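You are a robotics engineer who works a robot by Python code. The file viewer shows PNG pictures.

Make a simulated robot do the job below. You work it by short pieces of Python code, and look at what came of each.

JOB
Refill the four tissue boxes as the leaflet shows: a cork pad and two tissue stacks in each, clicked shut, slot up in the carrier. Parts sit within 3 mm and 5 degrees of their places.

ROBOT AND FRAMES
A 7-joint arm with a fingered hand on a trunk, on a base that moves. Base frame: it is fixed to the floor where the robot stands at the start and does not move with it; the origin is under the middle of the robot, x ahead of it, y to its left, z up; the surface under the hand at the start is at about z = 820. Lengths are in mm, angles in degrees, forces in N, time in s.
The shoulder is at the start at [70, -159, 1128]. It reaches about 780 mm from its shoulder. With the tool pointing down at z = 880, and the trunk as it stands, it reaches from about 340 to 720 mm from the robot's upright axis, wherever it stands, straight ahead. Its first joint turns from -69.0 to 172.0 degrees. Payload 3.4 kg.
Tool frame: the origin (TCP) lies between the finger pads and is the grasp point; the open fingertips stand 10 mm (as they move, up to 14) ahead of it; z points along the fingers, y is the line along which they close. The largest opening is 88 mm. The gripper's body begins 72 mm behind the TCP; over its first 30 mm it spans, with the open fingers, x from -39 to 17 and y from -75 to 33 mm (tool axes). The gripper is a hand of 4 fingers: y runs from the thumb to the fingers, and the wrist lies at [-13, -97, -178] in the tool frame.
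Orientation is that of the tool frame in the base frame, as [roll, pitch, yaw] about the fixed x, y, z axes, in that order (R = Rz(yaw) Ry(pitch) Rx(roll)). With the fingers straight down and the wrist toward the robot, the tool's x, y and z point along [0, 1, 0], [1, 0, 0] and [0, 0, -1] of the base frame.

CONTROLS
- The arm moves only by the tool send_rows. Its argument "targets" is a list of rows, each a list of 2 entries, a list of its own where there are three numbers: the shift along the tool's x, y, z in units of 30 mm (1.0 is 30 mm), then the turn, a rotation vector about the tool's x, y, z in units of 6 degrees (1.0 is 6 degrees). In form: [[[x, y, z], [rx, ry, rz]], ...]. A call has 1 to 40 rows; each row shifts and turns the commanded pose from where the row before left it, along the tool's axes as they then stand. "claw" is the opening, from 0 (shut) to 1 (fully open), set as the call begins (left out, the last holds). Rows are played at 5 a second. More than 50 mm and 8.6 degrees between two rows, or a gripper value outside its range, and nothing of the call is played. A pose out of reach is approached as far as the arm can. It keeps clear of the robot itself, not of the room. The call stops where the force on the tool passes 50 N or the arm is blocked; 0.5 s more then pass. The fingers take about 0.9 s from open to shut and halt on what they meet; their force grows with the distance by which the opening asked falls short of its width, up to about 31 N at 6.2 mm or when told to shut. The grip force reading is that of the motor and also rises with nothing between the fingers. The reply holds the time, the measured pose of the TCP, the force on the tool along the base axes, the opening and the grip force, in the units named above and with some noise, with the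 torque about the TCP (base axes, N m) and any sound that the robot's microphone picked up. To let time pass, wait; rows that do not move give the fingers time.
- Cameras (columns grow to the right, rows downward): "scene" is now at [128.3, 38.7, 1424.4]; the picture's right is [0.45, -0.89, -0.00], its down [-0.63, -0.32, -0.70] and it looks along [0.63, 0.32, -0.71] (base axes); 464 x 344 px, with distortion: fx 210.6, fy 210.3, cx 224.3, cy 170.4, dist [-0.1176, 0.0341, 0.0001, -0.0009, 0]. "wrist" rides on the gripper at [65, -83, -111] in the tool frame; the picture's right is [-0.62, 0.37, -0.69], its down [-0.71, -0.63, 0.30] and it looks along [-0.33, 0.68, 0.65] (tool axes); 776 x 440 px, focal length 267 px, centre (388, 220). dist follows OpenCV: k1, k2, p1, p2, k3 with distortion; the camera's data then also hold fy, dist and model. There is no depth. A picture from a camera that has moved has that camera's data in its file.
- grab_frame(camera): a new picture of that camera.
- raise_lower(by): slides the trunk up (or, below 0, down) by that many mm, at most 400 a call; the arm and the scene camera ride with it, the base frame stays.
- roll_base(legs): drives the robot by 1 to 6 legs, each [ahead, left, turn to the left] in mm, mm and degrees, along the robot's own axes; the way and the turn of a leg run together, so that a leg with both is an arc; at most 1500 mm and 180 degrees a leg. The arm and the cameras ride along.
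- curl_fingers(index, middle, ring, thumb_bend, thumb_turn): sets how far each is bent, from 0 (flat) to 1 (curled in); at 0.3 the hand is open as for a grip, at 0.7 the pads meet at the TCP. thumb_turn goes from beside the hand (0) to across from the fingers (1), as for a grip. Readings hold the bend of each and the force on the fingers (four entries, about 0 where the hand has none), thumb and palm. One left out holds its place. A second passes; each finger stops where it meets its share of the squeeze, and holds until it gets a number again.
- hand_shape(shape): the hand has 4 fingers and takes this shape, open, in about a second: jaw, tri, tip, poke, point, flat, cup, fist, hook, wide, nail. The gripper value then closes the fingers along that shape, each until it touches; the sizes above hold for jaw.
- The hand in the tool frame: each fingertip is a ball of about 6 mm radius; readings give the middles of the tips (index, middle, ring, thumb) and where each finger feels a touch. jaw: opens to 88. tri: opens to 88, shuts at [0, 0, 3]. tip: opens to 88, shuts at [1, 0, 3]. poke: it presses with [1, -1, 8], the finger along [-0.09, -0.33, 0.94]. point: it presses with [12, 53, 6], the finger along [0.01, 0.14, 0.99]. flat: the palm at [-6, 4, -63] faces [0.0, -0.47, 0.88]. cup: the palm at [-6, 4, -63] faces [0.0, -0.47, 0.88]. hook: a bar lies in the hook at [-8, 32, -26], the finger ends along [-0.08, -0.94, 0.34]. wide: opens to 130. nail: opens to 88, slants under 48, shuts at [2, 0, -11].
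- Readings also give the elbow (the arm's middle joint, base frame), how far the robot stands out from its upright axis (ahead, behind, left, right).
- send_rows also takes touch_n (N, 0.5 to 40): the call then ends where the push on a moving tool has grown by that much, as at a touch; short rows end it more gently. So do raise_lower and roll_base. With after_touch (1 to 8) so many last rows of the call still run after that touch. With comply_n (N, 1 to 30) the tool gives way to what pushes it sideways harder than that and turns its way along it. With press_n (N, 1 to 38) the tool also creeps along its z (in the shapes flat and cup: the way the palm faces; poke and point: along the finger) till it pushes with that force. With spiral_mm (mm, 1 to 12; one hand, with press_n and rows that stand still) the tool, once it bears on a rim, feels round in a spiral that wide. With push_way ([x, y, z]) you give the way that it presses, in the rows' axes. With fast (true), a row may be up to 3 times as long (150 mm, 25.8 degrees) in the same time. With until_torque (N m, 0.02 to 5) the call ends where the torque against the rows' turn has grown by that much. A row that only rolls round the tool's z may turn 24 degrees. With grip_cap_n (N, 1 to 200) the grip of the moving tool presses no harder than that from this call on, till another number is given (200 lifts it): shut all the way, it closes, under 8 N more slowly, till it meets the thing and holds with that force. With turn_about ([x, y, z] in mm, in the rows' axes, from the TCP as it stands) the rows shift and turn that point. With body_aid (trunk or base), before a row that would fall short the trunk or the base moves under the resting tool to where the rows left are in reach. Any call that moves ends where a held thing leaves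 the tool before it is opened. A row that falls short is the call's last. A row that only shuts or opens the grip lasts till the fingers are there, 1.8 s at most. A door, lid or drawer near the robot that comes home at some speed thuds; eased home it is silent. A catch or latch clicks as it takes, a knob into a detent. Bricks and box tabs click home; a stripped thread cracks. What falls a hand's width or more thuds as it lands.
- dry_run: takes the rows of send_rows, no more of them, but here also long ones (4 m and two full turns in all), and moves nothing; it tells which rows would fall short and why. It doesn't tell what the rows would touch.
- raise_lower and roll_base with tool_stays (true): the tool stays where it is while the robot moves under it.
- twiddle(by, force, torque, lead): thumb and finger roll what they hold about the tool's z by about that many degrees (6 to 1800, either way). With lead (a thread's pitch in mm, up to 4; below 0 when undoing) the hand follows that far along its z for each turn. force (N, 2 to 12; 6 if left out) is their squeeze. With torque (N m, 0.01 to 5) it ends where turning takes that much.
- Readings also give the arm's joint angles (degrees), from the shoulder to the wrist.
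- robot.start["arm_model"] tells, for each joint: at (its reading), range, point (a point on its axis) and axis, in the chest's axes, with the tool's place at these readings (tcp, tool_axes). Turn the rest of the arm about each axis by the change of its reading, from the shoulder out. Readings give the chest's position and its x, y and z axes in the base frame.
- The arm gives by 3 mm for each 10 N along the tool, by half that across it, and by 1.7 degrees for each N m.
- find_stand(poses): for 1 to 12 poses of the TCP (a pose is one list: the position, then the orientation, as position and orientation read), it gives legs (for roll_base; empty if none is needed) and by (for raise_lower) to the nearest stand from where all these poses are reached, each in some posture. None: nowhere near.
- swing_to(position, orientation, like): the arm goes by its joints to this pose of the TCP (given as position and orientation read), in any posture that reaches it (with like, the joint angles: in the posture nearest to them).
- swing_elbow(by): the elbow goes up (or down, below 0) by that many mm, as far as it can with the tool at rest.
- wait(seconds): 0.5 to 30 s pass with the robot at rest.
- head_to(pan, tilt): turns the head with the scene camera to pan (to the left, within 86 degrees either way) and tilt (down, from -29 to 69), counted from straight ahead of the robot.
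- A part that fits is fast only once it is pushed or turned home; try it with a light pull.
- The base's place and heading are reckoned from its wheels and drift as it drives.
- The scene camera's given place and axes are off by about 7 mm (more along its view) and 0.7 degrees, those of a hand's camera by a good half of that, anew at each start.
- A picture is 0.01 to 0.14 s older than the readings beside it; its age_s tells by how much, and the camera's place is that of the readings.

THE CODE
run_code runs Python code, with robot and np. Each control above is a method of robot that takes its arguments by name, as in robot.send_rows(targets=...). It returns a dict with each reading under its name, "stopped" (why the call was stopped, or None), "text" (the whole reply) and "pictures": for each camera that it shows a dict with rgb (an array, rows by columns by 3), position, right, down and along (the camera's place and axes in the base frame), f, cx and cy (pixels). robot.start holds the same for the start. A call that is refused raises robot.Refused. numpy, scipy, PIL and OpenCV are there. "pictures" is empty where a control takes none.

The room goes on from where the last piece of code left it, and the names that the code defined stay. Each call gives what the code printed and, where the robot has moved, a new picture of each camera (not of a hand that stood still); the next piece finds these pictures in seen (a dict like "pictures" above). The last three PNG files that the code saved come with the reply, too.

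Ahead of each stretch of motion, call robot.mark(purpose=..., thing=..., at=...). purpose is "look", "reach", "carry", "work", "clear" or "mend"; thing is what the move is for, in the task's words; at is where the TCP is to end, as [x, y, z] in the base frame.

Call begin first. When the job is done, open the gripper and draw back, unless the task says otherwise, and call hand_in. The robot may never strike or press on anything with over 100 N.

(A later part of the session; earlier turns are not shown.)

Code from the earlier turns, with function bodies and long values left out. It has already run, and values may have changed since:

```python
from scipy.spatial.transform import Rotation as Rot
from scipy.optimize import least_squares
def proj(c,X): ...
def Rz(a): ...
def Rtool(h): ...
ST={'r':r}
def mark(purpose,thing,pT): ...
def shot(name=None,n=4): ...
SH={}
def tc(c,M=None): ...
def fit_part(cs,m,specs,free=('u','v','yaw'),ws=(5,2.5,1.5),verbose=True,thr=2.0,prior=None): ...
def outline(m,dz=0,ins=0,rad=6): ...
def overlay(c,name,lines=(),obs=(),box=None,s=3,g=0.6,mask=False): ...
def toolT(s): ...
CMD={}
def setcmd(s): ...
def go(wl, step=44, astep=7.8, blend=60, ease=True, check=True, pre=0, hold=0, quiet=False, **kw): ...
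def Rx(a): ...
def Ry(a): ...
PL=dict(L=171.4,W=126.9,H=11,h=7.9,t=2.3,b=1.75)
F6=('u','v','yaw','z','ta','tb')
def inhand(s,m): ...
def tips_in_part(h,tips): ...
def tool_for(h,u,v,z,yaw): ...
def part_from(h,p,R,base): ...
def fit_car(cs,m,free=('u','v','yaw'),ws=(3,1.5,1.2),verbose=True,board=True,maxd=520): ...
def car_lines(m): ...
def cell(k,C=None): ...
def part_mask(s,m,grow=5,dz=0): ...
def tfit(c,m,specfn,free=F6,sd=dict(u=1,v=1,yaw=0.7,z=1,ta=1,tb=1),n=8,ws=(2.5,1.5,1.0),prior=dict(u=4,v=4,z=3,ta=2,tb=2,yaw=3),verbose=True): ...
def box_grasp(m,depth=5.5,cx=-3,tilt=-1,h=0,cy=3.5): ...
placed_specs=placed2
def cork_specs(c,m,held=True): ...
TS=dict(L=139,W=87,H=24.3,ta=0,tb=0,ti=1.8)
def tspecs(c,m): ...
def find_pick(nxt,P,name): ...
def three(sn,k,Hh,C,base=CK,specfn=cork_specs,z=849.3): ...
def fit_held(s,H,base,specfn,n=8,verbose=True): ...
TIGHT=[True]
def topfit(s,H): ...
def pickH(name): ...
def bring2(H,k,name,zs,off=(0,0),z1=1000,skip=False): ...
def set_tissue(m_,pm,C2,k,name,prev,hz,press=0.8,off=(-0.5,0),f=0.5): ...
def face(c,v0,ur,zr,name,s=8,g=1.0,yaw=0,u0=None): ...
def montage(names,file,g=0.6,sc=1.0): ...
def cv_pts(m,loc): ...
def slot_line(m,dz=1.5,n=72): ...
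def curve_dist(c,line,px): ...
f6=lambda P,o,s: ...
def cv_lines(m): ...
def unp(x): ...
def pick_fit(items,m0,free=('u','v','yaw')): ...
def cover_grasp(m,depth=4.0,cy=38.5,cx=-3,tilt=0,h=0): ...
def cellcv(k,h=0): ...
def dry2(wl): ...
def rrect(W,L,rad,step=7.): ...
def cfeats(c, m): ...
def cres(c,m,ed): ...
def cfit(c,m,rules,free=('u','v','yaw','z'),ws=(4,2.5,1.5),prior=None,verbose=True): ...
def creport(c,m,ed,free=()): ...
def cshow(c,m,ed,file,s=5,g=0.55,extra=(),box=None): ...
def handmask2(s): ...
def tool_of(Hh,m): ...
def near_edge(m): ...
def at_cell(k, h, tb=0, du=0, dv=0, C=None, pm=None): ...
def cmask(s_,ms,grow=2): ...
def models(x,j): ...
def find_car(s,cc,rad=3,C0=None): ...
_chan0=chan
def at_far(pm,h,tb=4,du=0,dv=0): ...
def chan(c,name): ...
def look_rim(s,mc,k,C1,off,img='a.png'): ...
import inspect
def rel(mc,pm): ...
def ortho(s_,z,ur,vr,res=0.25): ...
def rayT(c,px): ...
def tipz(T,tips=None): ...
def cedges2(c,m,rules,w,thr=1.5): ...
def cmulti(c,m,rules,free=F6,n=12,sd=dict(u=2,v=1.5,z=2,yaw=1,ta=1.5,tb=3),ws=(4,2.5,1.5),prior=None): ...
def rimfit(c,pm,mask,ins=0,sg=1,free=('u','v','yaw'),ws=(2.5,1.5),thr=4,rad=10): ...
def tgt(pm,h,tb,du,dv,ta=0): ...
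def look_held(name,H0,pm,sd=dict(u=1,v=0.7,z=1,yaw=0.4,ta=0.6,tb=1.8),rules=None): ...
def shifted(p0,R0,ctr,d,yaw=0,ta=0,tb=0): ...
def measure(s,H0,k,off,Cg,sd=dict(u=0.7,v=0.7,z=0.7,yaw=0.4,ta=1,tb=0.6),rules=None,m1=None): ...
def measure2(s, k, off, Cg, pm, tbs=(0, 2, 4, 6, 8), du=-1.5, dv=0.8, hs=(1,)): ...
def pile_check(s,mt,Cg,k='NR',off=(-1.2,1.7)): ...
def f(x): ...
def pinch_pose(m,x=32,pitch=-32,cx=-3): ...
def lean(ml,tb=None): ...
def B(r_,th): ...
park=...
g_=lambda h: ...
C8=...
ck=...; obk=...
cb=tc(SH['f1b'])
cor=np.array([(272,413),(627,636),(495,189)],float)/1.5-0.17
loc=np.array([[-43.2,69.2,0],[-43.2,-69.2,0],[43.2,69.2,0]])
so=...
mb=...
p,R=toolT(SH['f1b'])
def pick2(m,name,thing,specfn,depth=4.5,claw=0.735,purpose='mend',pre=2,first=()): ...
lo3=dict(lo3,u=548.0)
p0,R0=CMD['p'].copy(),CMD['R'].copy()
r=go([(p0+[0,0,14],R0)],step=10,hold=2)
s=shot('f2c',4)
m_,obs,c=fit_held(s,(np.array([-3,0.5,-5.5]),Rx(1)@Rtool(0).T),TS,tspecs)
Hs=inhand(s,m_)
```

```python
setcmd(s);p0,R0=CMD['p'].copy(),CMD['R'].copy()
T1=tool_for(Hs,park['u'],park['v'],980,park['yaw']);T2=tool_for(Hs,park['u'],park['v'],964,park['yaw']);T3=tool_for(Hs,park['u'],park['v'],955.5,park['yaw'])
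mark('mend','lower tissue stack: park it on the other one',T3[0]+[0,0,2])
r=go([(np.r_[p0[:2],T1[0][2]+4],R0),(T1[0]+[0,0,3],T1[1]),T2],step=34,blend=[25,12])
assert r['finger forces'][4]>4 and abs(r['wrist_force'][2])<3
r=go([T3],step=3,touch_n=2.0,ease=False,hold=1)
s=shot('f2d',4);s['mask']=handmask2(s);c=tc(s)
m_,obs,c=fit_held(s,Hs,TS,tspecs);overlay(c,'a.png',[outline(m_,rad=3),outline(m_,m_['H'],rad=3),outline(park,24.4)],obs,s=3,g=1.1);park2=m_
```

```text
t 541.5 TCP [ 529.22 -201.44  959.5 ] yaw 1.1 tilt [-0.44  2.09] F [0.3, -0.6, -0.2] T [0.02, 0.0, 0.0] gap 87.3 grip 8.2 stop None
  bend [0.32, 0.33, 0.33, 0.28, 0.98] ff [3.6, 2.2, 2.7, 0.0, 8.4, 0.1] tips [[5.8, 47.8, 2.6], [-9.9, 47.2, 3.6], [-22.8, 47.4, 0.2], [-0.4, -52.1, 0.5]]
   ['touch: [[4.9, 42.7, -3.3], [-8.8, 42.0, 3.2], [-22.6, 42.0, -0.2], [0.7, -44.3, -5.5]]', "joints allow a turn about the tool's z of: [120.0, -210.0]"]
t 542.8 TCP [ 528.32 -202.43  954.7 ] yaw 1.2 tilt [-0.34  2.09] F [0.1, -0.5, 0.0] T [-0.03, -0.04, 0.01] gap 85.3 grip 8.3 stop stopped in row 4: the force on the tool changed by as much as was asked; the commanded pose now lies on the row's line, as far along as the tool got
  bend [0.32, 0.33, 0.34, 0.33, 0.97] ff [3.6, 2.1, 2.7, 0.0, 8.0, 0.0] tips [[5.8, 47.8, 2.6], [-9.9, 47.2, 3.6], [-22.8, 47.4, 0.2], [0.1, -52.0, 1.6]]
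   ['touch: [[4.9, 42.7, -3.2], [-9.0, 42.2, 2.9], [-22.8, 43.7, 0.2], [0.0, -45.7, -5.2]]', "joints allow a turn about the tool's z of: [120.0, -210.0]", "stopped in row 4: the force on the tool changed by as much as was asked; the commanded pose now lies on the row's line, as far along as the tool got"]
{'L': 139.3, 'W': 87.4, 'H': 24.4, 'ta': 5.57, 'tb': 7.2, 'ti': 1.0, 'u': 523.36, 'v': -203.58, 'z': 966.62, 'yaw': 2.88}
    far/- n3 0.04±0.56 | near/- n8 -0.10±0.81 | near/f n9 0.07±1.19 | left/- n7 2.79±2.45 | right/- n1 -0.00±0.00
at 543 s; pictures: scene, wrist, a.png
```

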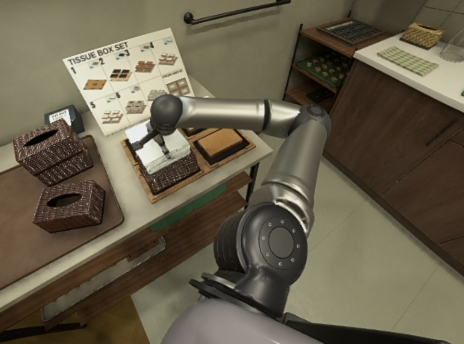

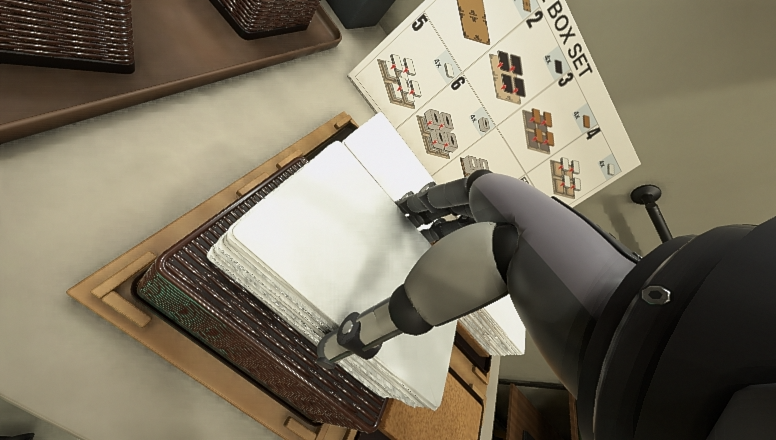

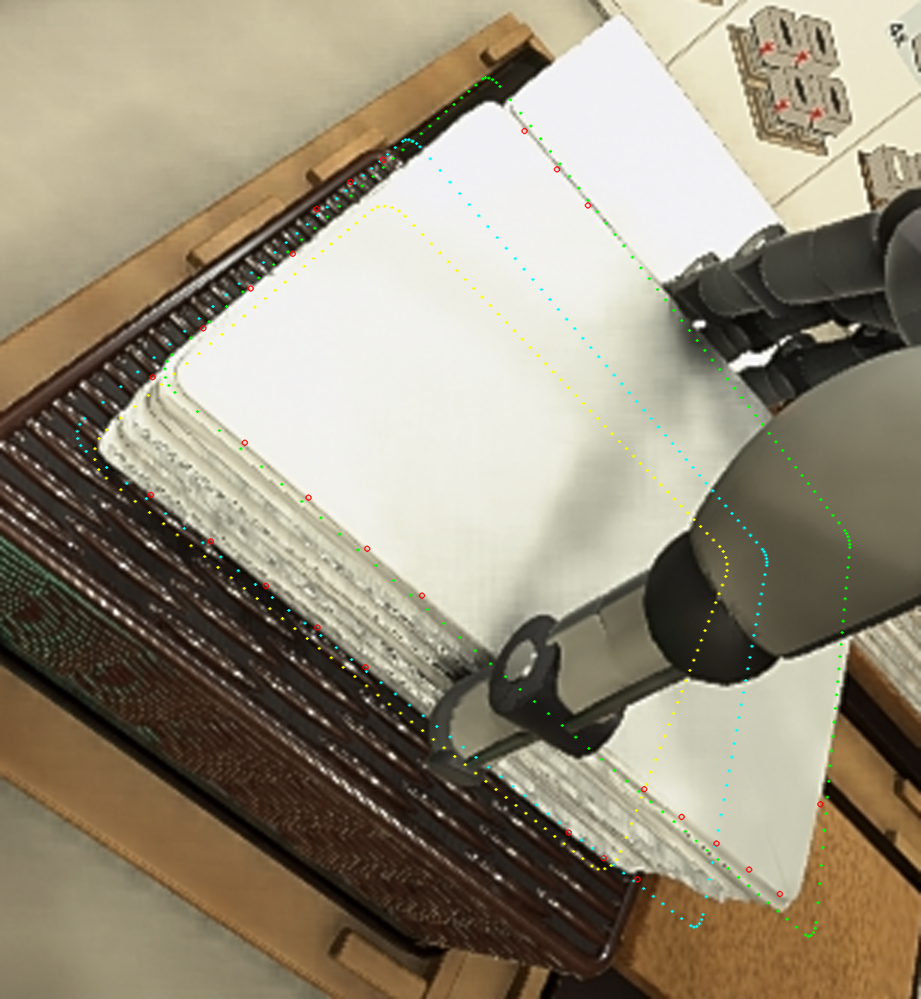

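```python
p0,R0=CMD['p'].copy(),CMD['R'].copy()
r=go([(p0+[0,0,34],R0)],step=20,pre=2,claw=0.73)
s=shot('f2e',4);s['mask']=handmask2(s)
Rpush=Rz(-0.6)@Ry(12)@Rtool(0);bt=Rpush@np.array([-2,34.5,3.5])
def ballat(u,v,z): return (np.array([u,v,z])-bt,Rpush)
mark('mend','cork pad in the near-right box: push it back to the middle',ballat(570.5,-411.5,849)[0])
p1=CMD['p'].copy()
r=go([(np.r_[p1[0]+10,-385,p1[2]+2],R0),ballat(584,-411.5,935),ballat(584,-411.5,868)],step=40,blend=[35,20],claw=0.45,hold=1)
s=shot('f3a',6);s['mask']=handmask2(s);c=tc(s);setcmd(s)
def cork_check(s,ck,Cg,k='NR',off=(-1.7,1.7)):
    c=tc(s);cc=dict(c,mask=c['mask']|part_mask(s,ck,4))
    Cn=fit_car(cc,Cg,free=('u','v','z','yaw'),ws=(3,2,1.2,1.0),board=False)[0];u,v,y=cell(k,Cn)
    p2,obs2=tfit(cc,dict(PL,u=u+off[0],v=v+off[1],z=Cn['z']+5.7,yaw=y,ta=0,tb=0),placed_specs,free=('u','v','yaw'),n=3,sd=dict(u=0.7,v=0.7,yaw=0.3),verbose=False)
    m_=dict(ck,z=p2['z']+7.3,ta=0,tb=0)
    m_,ob=tfit(c,m_,cork_specs,free=('u','v','yaw','z'),n=6,ws=(4,2,1.2),prior=dict(u=5,v=5,z=0.7,yaw=3))
    print('cork-plate %.2f %.2f yaw %.2f | cork-cell %.2f %.2f | plate-cell %.2f %.2f | rim z %.1f'%(m_['u']-p2['u'],m_['v']-p2['v'],m_['yaw']-p2['yaw'],m_['u']-u,m_['v']-v,p2['u']-u,p2['v']-v,p2['z']))
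    overlay(c,'a.png',[outline(m_,rad=1),outline(m_,15.2,rad=1),outline(p2,rad=10)],ob+[(c,a,b) for _,a,b in obs2],s=3,g=0.7,box=(40,60,520,440))
    p,R=toolT(s);print('tips',(np.array(ST['r']['fingertips'])@R.T+p).round(1),'cork far face',round(m_['u']+43.85,1),'far rim',round(p2['u']+61.15,1))
    return m_,p2,Cn
ck,p2,C8=cork_check(s,dict(ck,u=530.5,yaw=-0.8,v=-411.5),C8)
```

```text
t 544.9 TCP [ 529.06 -202.02  990.1 ] yaw 1.1 tilt [-0.44  2.09] F [0.3, -0.4, -0.1] T [-0.01, -0.02, -0.01] gap 94.1 grip 0.0 stop None
  bend [0.29, 0.28, 0.27, 0.38, 0.97] ff [0.1, 0.0, 0.0, 0.1, 0.1, 0.0] tips [[5.6, 49.7, 2.3], [-9.4, 52.2, 2.1], [-24.3, 54.1, -2.6], [-0.4, -54.6, -0.7]]
   ["joints allow a turn about the tool's z of: [200.0, -210.0]"]
t 547.5 TCP [ 551.71 -410.59  876.8 ] yaw -0.7 tilt [-11.91   0.05] F [-0.4, 0.3, 0.2] T [0.01, 0.01, 0.02] gap 59.0 grip 0.0 stop None
  bend [0.43, 0.43, 0.43, 0.44, 0.99] ff [0.0, 0.0, 0.0, 0.0, 0.0, 0.0] tips [[5.6, 34.8, 3.8], [-8.6, 34.7, 2.9], [-23.3, 36.0, -0.2], [0.4, -35.3, 2.1]]
   ["joints allow a turn about the tool's z of: [150.0, -90.0]"]
{'u': 603.62, 'v': -308.4, 'z': 836.12, 'yaw': -0.6} n 54 mad 0.22
    {'ui': (9, 0.22), 'uo': (9, -0.16), 'vi': (15, 0.04), 'vo': (21, 0.12)}
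{'L': 139.8, 'W': 87.7, 'H': 15.2, 'ta': 0, 'tb': 0, 'u': 528.92, 'v': -411.76, 'z': 849.1, 'yaw': -1.3}
    far/f n9 0.03±0.03 | near/f n13 -0.03±0.05 | left/f n8 0.02±0.05 | right/f n4 -0.12±0.05 | right/- n4 0.09±0.05
   inliers 38
cork-plate 7.97 -0.68 yaw -0.71 | cork-cell 6.71 1.06 | plate-cell -1.25 1.74 | rim z 841.8
tips [[ 584.1 -404.2  866.1]
 [ 584.  -418.4  867. ]
 [ 585.7 -433.1  869.8]
 [ 515.8 -408.4  882.5]] cork far face 572.8 far rim 582.1
at 548 s; pictures: scene, wrist, a.png
```

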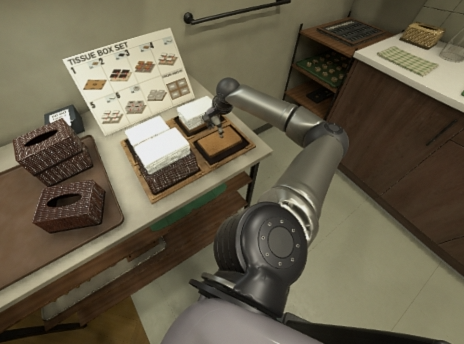

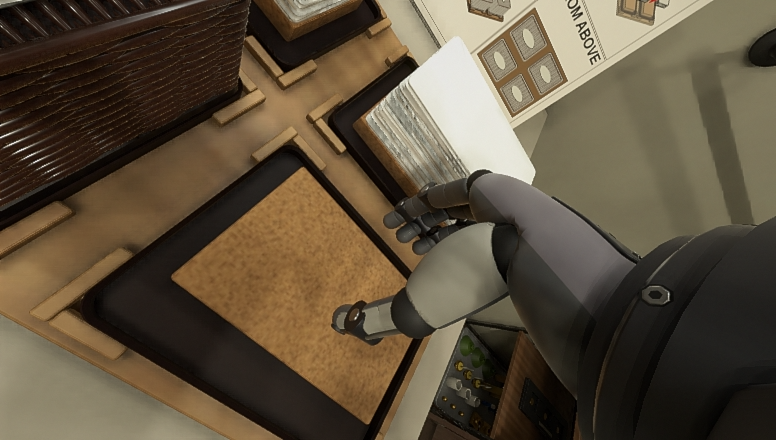

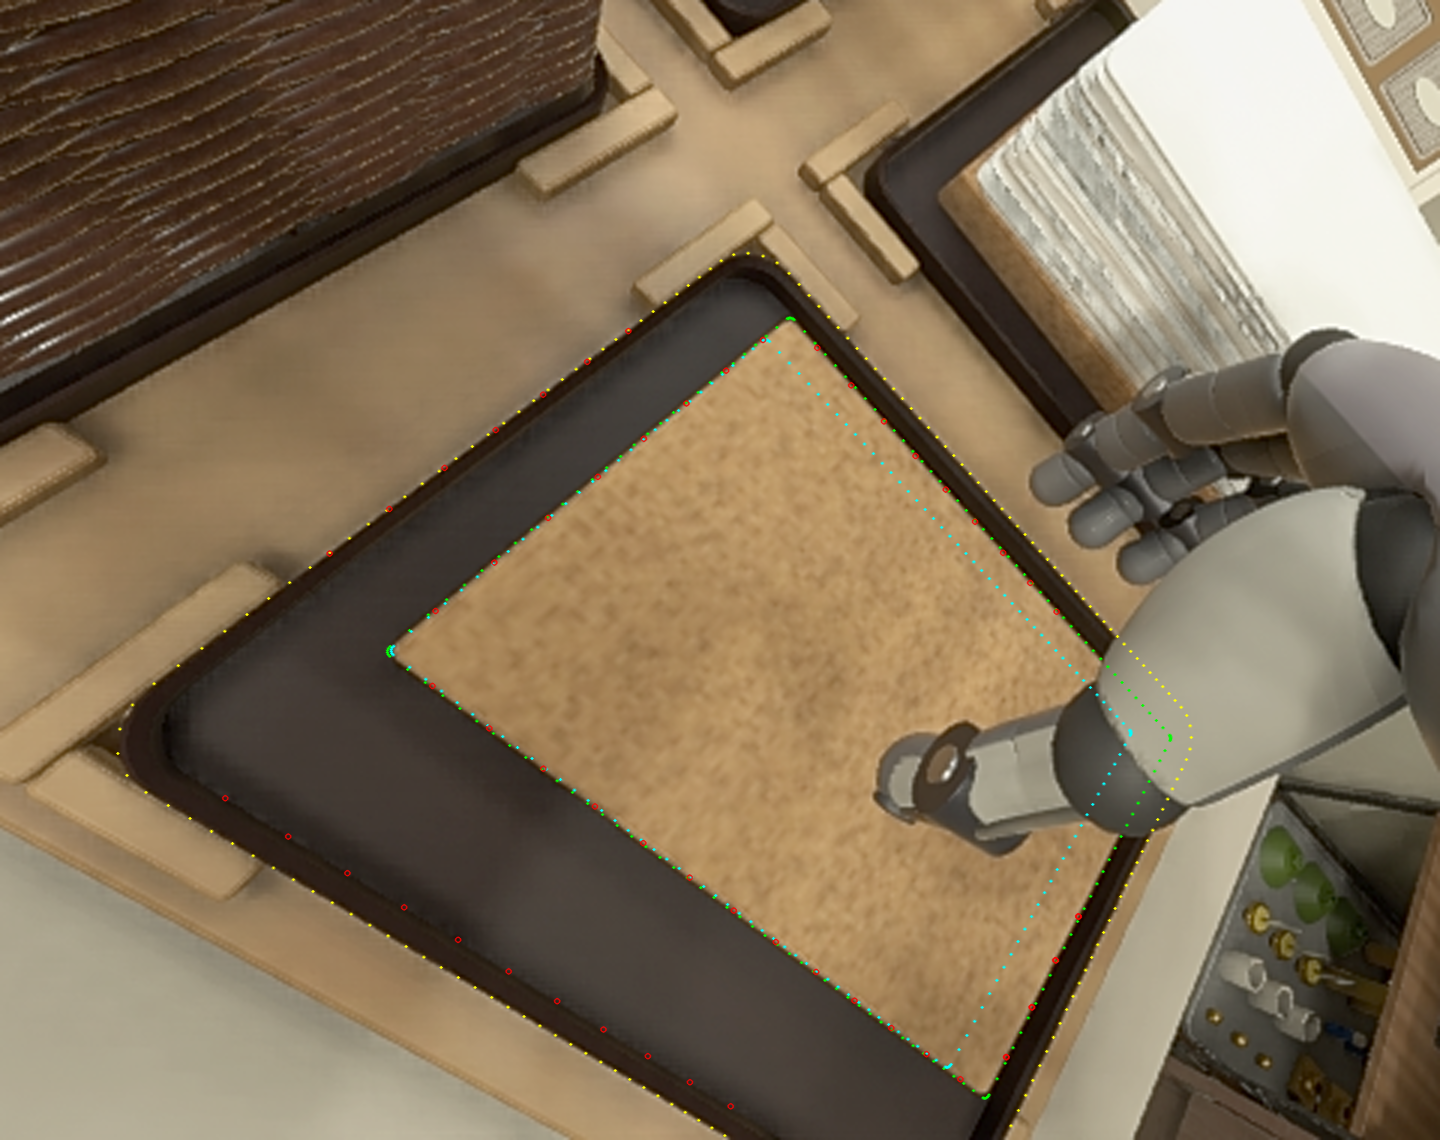

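```python
p0,R0=CMD['p'].copy(),CMD['R'].copy();b0=np.array([584.05,-411.3,866.5])
bb=lambda u,z:(p0+[u-b0[0],0,z-b0[2]],R0)
r=go([bb(581.3,852.4),bb(578,849.8),bb(574,848),bb(570.6,847.6)],step=3.5,blend=2,hold=3)
s=shot('f3b',6);s['mask']=handmask2(s)
ck,p2,C8=cork_check(s,dict(ck,u=ck['u']-6.5),C8)
```

```text
t 550.0 TCP [ 537.91 -409.44  858.9 ] yaw -0.8 tilt [-11.91   0.07] F [-0.6, -0.2, -0.6] T [0.0, -0.01, -0.01] gap 59.0 grip 0.2 stop None
  bend [0.43, 0.43, 0.43, 0.44, 0.99] ff [0.0, 0.0, 0.0, 0.1, 0.0, 0.0] tips [[5.6, 34.8, 3.8], [-8.6, 34.7, 2.9], [-23.3, 36.0, -0.2], [0.4, -35.3, 2.1]]
   ['mean force: [0.07, 0.48, 0.1]', "joints allow a turn about the tool's z of: [150.0, -90.0]"]
{'u': 604.93, 'v': -307.63, 'z': 835.68, 'yaw': -0.57} n 53 mad 0.22
    {'ui': (9, 0.2), 'uo': (9, -0.05), 'vi': (13, 0.02), 'vo': (22, 0.27)}
{'L': 139.8, 'W': 87.7, 'H': 15.2, 'ta': 0, 'tb': 0, 'u': 522.85, 'v': -410.87, 'z': 848.6, 'yaw': -1.08}
    far/f n4 0.08±0.02 | near/f n13 -0.01±0.07 | left/f n8 0.02±0.05 | right/f n4 -0.14±0.04 | right/- n4 0.08±0.04
   inliers 33
cork-plate 1.73 -0.50 yaw -0.41 | cork-cell -0.73 1.23 | plate-cell -2.46 1.73 | rim z 841.4
tips [[ 571.4 -403.1  847. ]
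 [ 571.3 -417.3  847.9]
 [ 573.1 -432.1  850.7]
 [ 503.2 -407.4  863.4]] cork far face 566.7 far rim 582.3
at 550 s; pictures: scene, wrist, a.png
```

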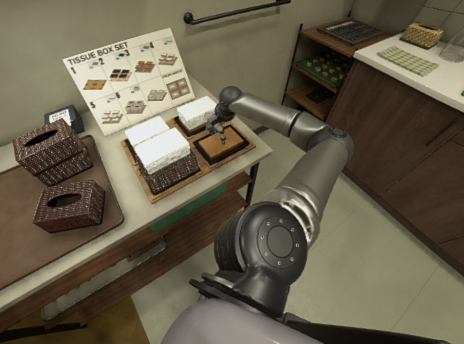

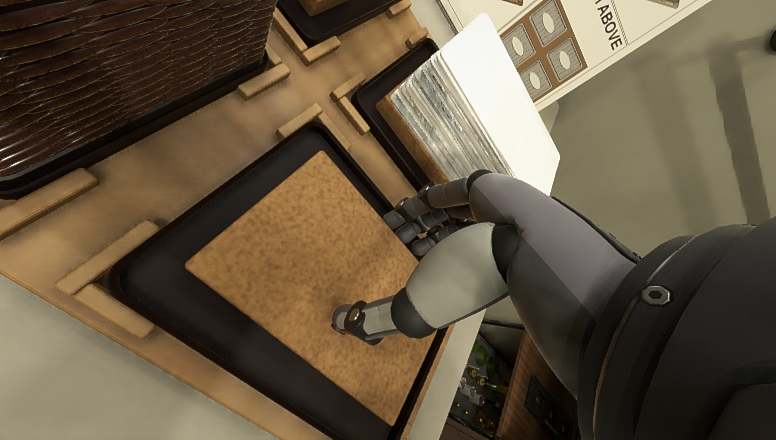

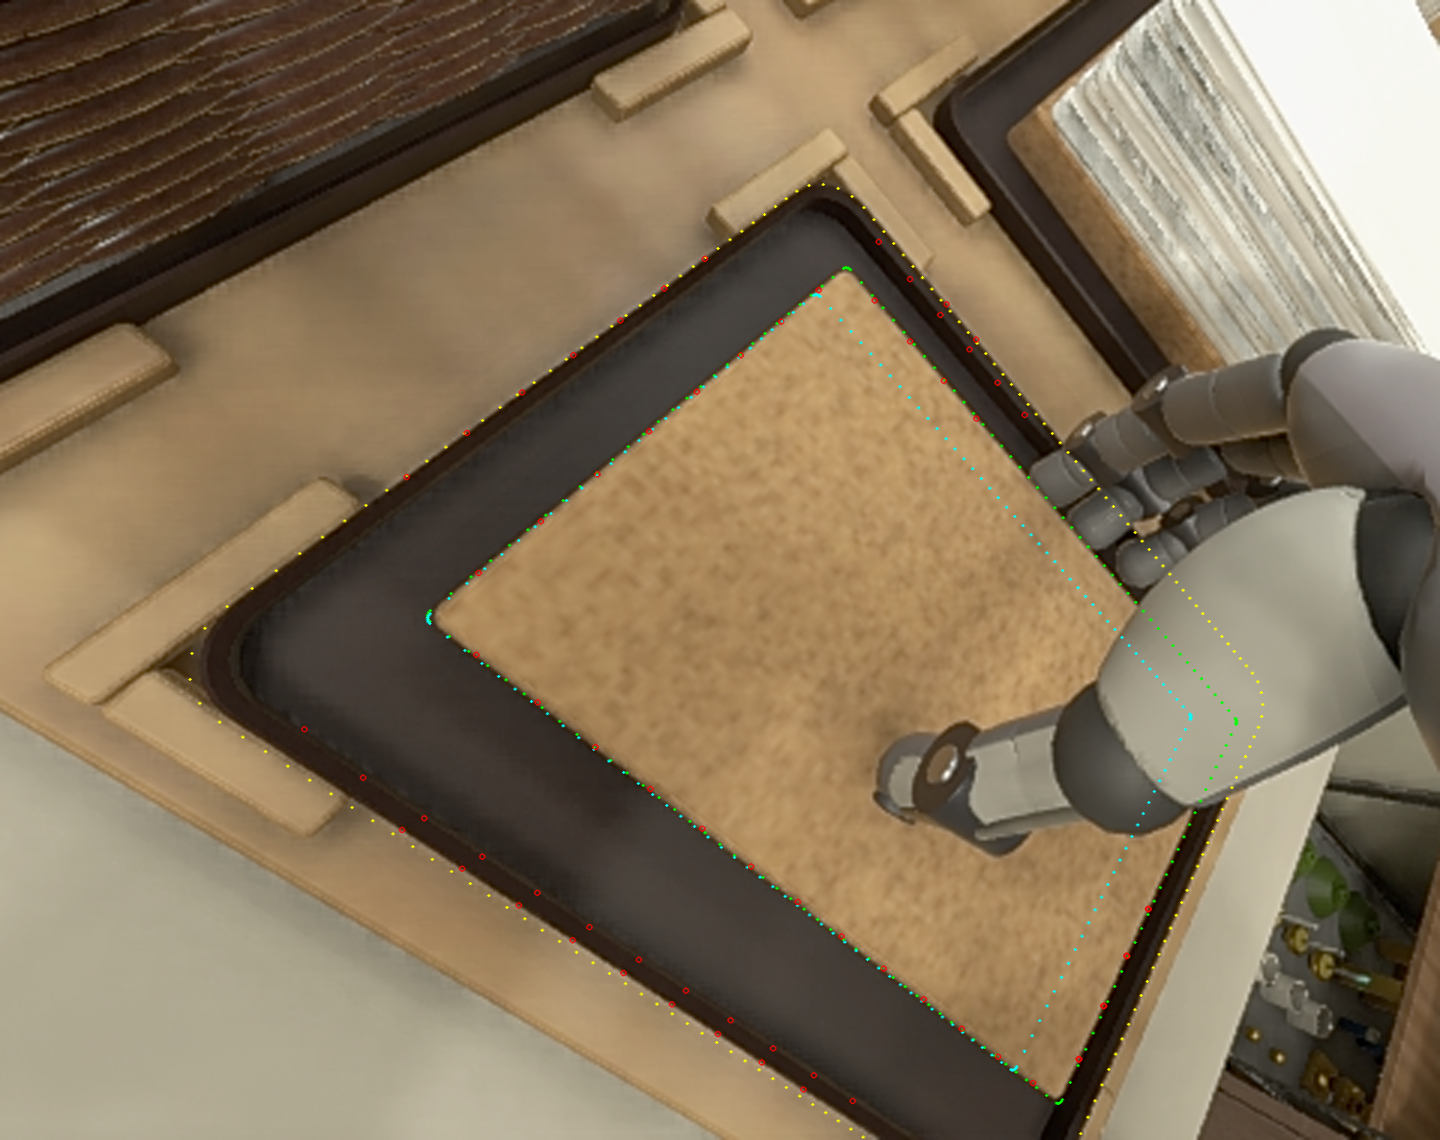

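```python
for n,ck_ in (('f3a',dict(ck,u=528.9,v=-411.8)),('f3b',ck)):
    s_=SH[n];c_=tc(s_);mk=c_['mask']|part_mask(s_,ck_,2)
    Cn=fit_car(dict(c_,mask=mk),C8,free=('u','v','z','yaw'),ws=(3,2,1.2,1.0),board=False)[0];u,v,y=cell('NR',Cn)
    p_,px=rimfit(c_,dict(PL,u=u-1.2,v=v+1.7,z=Cn['z']+5.7,yaw=y,ta=0,tb=0),mk,free=('u','v','yaw','z'),ws=(2.5,1.5))
    print(n,'plate-cell',round(p_['u']-u,2),round(p_['v']-v,2),'z',round(p_['z']-Cn['z'],2),'cork-plate',round(ck_['u']-p_['u'],2),round(ck_['v']-p_['v'],2))
overlay(c_,'a.png',[outline(p_,rad=10)]+car_lines(Cn),[(c_,0,px)],s=4,g=0.6,box=(40,90,400,440));p2=p_
```

```text
{'u': 603.61, 'v': -308.39, 'z': 836.08, 'yaw': -0.6} n 55 mad 0.22
    {'ui': (10, 0.23), 'uo': (9, -0.16), 'vi': (15, 0.04), 'vo': (21, 0.12)}
rim {'u': 520.88, 'v': -411.16, 'yaw': -0.66, 'z': 841.59} n 55 left [-0.  -0.3  0.1 -0.6 -0.8  0.3] right [] straight sd 0.12
f3a plate-cell -1.31 1.66 z 5.51 cork-plate 8.02 -0.64
{'u': 604.93, 'v': -307.63, 'z': 835.66, 'yaw': -0.57} n 52 mad 0.21
    {'ui': (8, 0.44), 'uo': (9, -0.08), 'vi': (13, 0.03), 'vo': (22, 0.27)}
rim {'u': 522.04, 'v': -410.49, 'yaw': -0.56, 'z': 841.11} n 52 left [-0.1 -0.5 -0.1 -0.5 -0.5 -0.3 -0.3  0.2] right [] straight sd 0.15
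f3b plate-cell -1.54 1.61 z 5.45 cork-plate 0.81 -0.39
at 550 s; pictures: a.png
```

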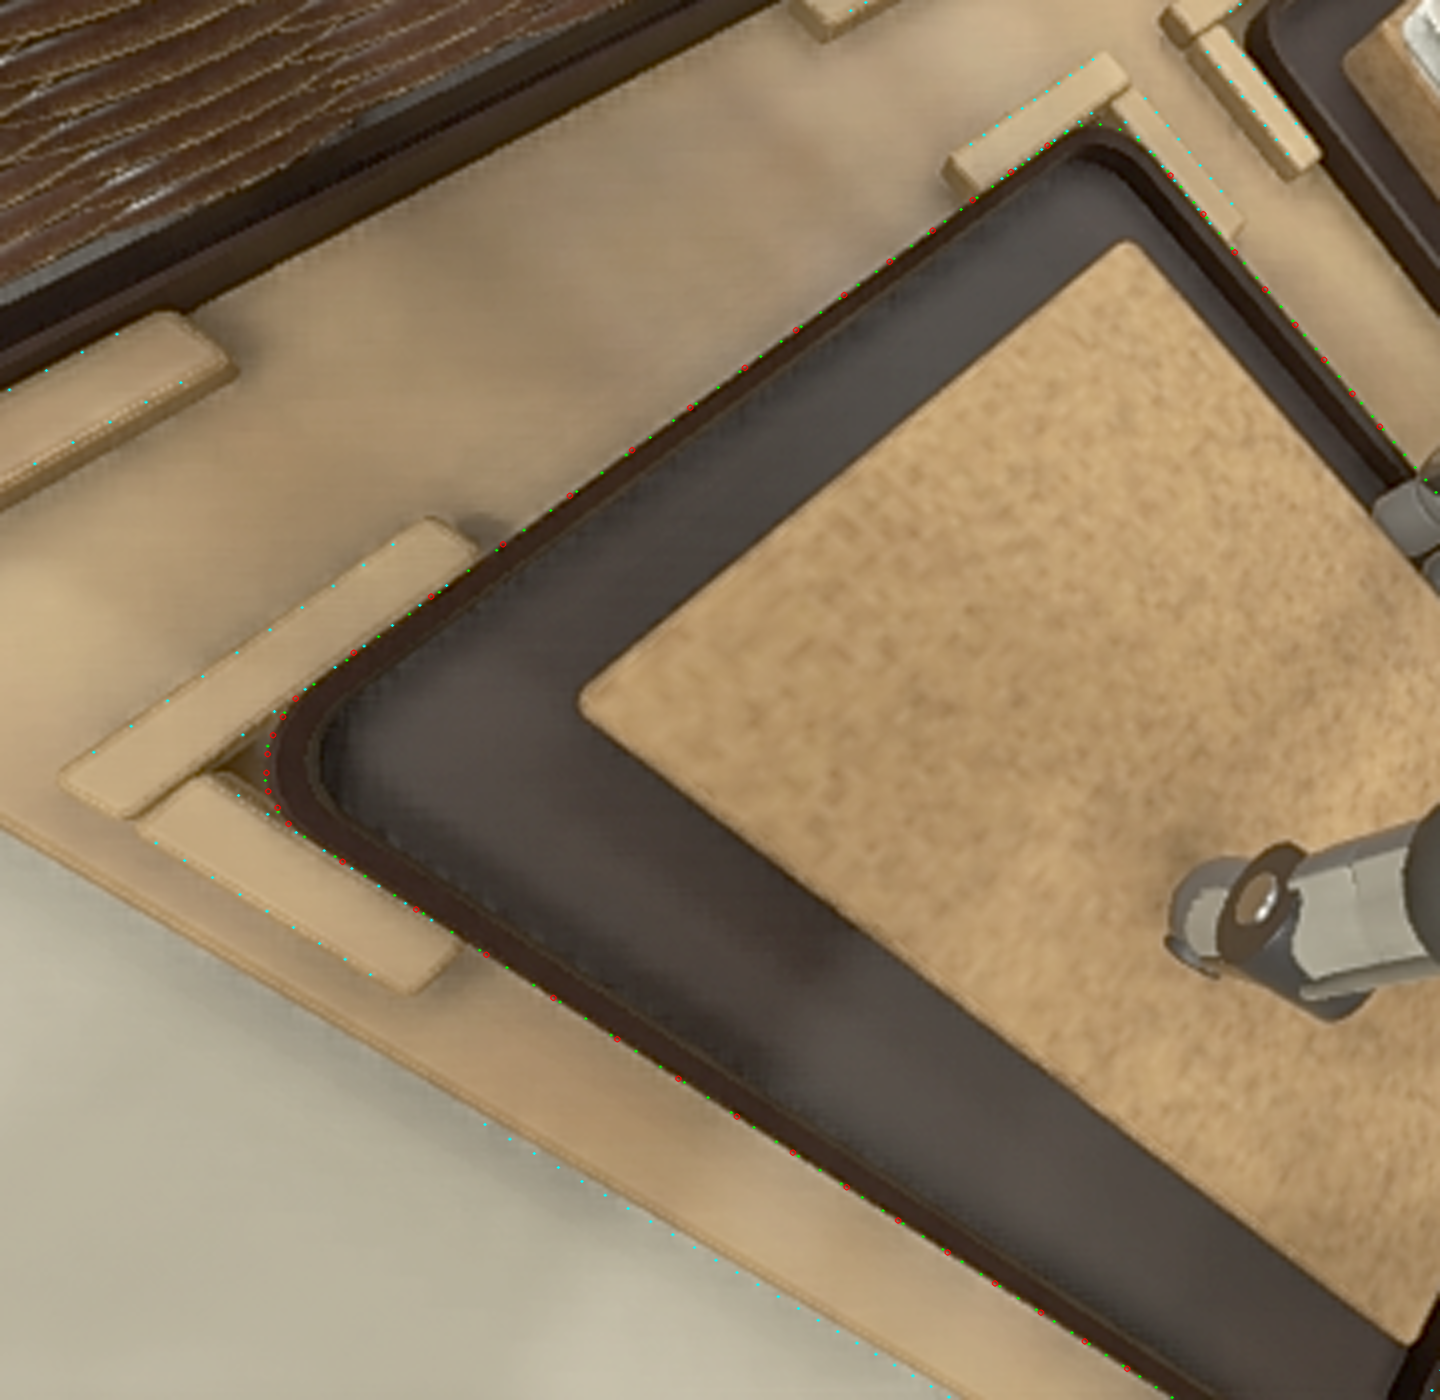

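```python
ce=tc(SH['f2e'])
topspec=lambda c,m:[('far',1.2,0.3,'a','G',-62,62),('near',0.2,'ti','f','C',-62,62),('left',1.2,0.3,'-','B',-36,36),('right',1.2,0.3,'-','B',-36,36)]
try: chan(ce,'G')
except Exception as e: print(e)
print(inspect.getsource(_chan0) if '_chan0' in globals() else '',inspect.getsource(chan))
pk2,ob=tfit(ce,dict(TS,u=529,v=-204,z=958.6,yaw=0.3),lambda c,m:[x for x in tspecs(c,m) if not(x[0]=='near' and x[3]=='-')],free=('u','v','yaw'),n=8,ws=(3,1.5,1.2))
overlay(ce,'b.png',[outline(pk2,rad=4)],ob,s=4,g=1.6)
```

```text
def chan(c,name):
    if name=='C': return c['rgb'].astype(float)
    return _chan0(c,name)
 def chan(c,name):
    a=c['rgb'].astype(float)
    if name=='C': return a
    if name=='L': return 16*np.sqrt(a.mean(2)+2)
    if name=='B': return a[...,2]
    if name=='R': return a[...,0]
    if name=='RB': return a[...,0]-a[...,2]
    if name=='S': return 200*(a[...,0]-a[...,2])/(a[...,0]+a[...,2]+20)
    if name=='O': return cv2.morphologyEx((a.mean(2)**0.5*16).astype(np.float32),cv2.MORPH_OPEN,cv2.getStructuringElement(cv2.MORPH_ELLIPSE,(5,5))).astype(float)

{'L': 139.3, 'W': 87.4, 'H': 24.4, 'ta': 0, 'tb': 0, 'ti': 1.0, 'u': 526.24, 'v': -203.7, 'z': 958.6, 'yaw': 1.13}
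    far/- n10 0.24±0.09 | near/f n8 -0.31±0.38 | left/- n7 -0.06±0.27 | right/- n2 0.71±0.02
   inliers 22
at 550 s; pictures: b.png
```

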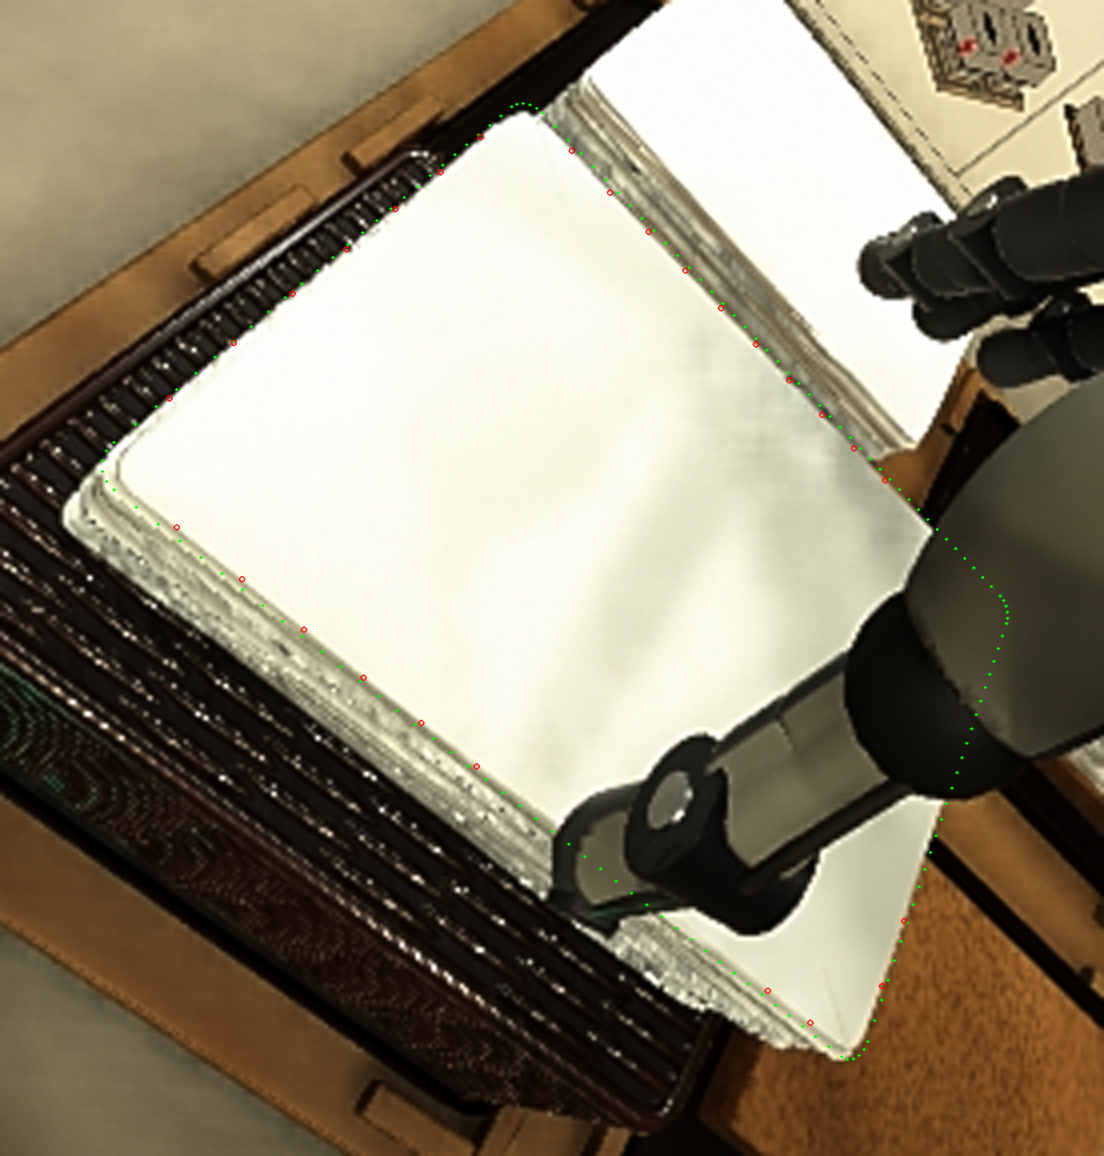

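```python
p0,R0=CMD['p'].copy(),CMD['R'].copy()
g_=lambda h:box_grasp(pk2,depth=4.5,cy=1.0,h=h,tilt=-1,cx=-3)
mark('mend','lower tissue stack: fetch it back',g_(0)[0])
r=go([(p0+[3,0,40],R0)],step=26,ease=False,quiet=True)
r=go([(np.r_[535,-400,990],g_(0)[1]),g_(44),g_(26)],step=42,blend=[40,10],claw=0.745,hold=1)
s=shot('f4a',4);s['mask']=handmask2(s);c=tc(s);setcmd(s)
tops=lambda c,m:[x for x in tspecs(c,m) if not(x[0]=='near' and x[3]=='-')]
pk2,ob=tfit(c,pk2,tops,free=('u','v','yaw','z'),n=6,ws=(3,1.5,1.2),prior=dict(u=4,v=4,z=1,yaw=2))
overlay(c,'a.png',[outline(pk2,rad=4)],ob,s=3,g=1.6)
```

```text
t 553.8 TCP [ 525.07 -202.56  981.  ] yaw 1.4 tilt [ 1.   -0.18] F [0.2, 0.6, 0.3] T [-0.02, -0.03, 0.0] gap 96.6 grip 0.0 stop None
  bend [0.27, 0.28, 0.26, 0.14, 0.97] ff [0.1, 0.0, 0.0, 0.0, 0.0, 0.1] tips [[4.9, 53.9, -0.1], [-9.6, 54.0, 1.2], [-23.8, 55.6, -2.1], [0.0, -54.5, -1.5]]
   ["joints allow a turn about the tool's z of: [120.0, -210.0]"]
{'L': 139.3, 'W': 87.4, 'H': 24.4, 'ta': 0, 'tb': 0, 'ti': 1.0, 'u': 526.17, 'v': -204.29, 'z': 959.47, 'yaw': 1.01}
    far/- n10 0.03±0.32 | near/f n8 -0.01±0.37 | left/- n7 0.03±0.25 | right/- n2 -0.06±0.12
   inliers 25
at 554 s; pictures: scene, wrist, a.png
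```

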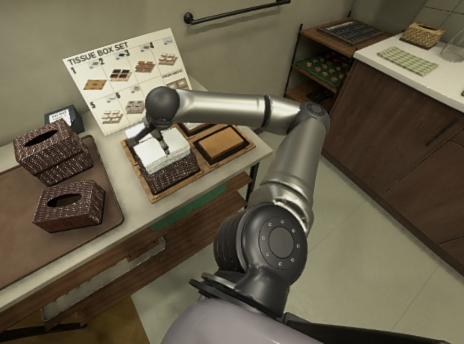

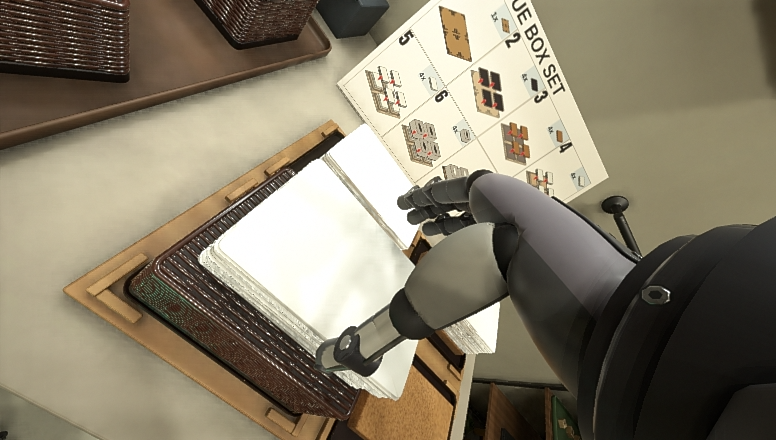

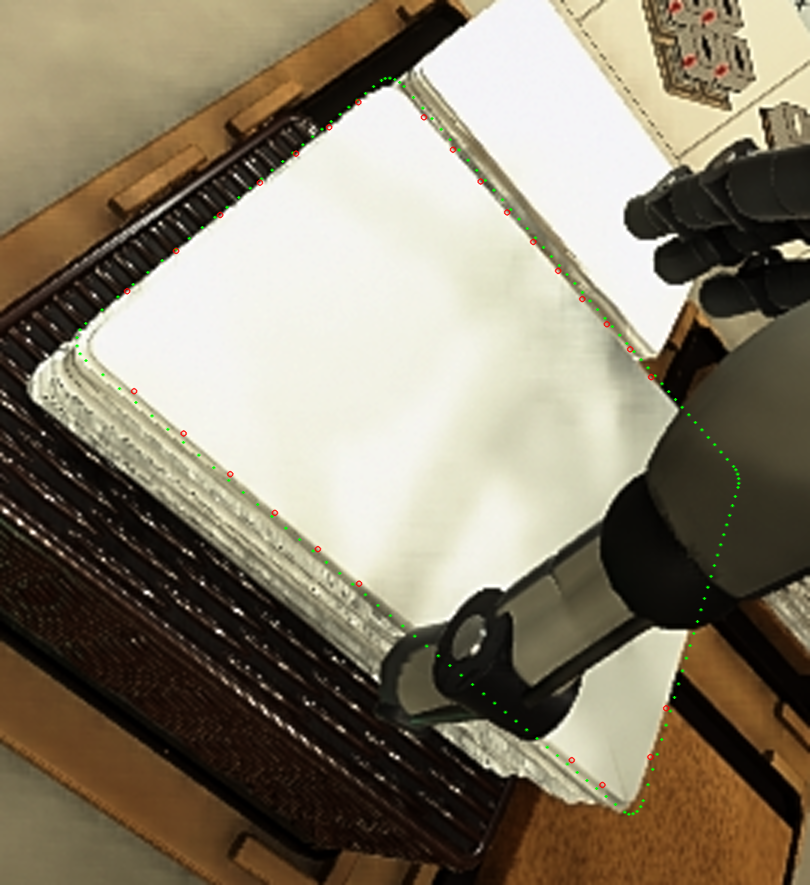

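```python
def grip_stack(m,name):
    G0=box_grasp(m,depth=4.5,cy=0.7,h=0,tilt=-1,cx=-3)
    r=go([G0],step=13,hold=1)
    s=shot(name+'b',4);s['mask']=handmask2(s);c=tc(s)
    mm,obs=fit_part(c,m,tops(c,m),free=('u','v','yaw','z'),ws=(3,2,1.5),prior=dict(z=1));A=tips_in_part(inhand(s,mm),r['fingertips']);print(A.round(1))
    overlay(c,'a.png',[outline(mm,rad=3)],obs,s=3,g=1.4)
    assert max(r['finger forces'])<0.45 and abs(mm['yaw']-m['yaw'])<1.8 and A[:2,2].max()<-2 and A[3,0]<-49 and A[:3,0].min()>49
    r=go([],hold=4,claw=0.0,grip_cap_n=8)
    assert r['finger forces'][4]>4 and sum(r['finger forces'][:3])>4
    p0,R0=CMD['p'].copy(),CMD['R'].copy()
    r=go([(p0+[0,0,16],R0)],step=10,hold=1)
    assert r['finger forces'][4]>4
    s=shot(name+'c',4);s['mask']=handmask2(s);c=tc(s)
    H0=(inhand(SH[name+'b'],mm)[0]*[1,0,0]+[0,0.6,-4.3],Rx(0.3)@Ry(-1.5)@Rtool(0).T)
    m_,obs=fit_part(c,part_from(H0,*toolT(s),TS),tops(c,mm),free=F6,ws=(3,2,1.5),prior=dict(u=2,v=2,z=1,ta=1.5,tb=0.5,yaw=1.5))
    H=inhand(s,m_);print(H[0].round(1),Rot.from_matrix(H[1]@Rtool(0)).as_rotvec(degrees=True).round(1))
    overlay(c,'a.png',[outline(m_,rad=3),outline(m_,24.4,rad=3)],obs,s=3,g=1.4)
    setcmd(s);return H
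Hs=grip_stack(pk2,'f4')
```

```text
t 555.1 TCP [ 525.67 -201.9   954.4 ] yaw 0.9 tilt [ 1.1  -0.18] F [-0.5, -0.2, 0.1] T [0.01, -0.02, -0.01] gap 96.6 grip 0.1 stop None
  bend [0.27, 0.28, 0.26, 0.14, 0.97] ff [0.0, 0.0, 0.0, 0.0, 0.1, 0.0] tips [[4.9, 53.9, -0.1], [-9.6, 54.0, 1.2], [-23.8, 55.6, -2.1], [0.0, -54.5, -1.5]]
   ["joints allow a turn about the tool's z of: [120.0, -210.0]"]
{'L': 139.3, 'W': 87.4, 'H': 24.4, 'ta': 0, 'tb': 0, 'ti': 1.0, 'u': 524.61, 'v': -205.12, 'z': 959.35, 'yaw': 1.0}
    near/f n9 0.04±0.60 | left/- n7 -0.02±0.16 | right/- n2 -0.00±0.11
[[ 53.7   8.3  -3.8]
 [ 53.9  -6.2  -5.1]
 [ 55.4 -20.4  -1.8]
 [-54.7   3.3  -4.1]]
t 556.4 TCP [ 525.02 -201.62  954.2 ] yaw 1.1 tilt [ 0.8  -0.08] F [-1.8, -0.3, 2.2] T [-0.05, 0.1, 0.03] gap 85.0 grip 8.0 stop None
  bend [0.3, 0.32, 0.33, 0.21, 0.97] ff [4.3, 2.7, 1.7, 0.0, 9.3, 0.0] tips [[4.6, 50.7, 1.6], [-8.8, 46.1, 3.5], [-24.5, 46.9, 0.8], [-0.2, -51.1, 0.2]]
   ['mean force: [-0.08, 0.08, 1.05]', 'touch: [[5.9, 43.2, -2.9], [-8.8, 42.3, 2.8], [-23.5, 42.7, -0.2], [1.8, -44.6, -4.4]]', "joints allow a turn about the tool's z of: [120.0, -210.0]"]
t 557.5 TCP [ 525.29 -200.65  969.  ] yaw 1.0 tilt [ 0.9  -0.08] F [0.3, -0.1, -1.2] T [0.01, 0.02, -0.01] gap 86.5 grip 7.9 stop None
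  bend [0.3, 0.32, 0.33, 0.27, 0.98] ff [4.1, 2.7, 1.5, 0.0, 8.0, 0.0] tips [[4.7, 49.2, 2.3], [-8.8, 46.1, 3.5], [-22.6, 47.8, -0.1], [-0.5, -51.2, 0.8]]
   ['touch: [[5.5, 42.7, -2.9], [-8.3, 43.1, 2.4], [-23.5, 43.4, 0.4], [0.3, -45.4, -4.4]]', "joints allow a turn about the tool's z of: [120.0, -210.0]"]
{'L': 139.3, 'W': 87.4, 'H': 24.4, 'ta': -4.8, 'tb': -0.47, 'ti': 1.0, 'u': 525.38, 'v': -204.71, 'z': 972.1, 'yaw': 0.21}
    near/f n9 -0.07±0.65 | left/- n7 0.12±0.24 | right/- n2 -0.03±0.13
[-3.6  0.9 -1.6] [ 0.4 -4.7  0.8]
at 557 s; pictures: scene, wrist, a.png
```

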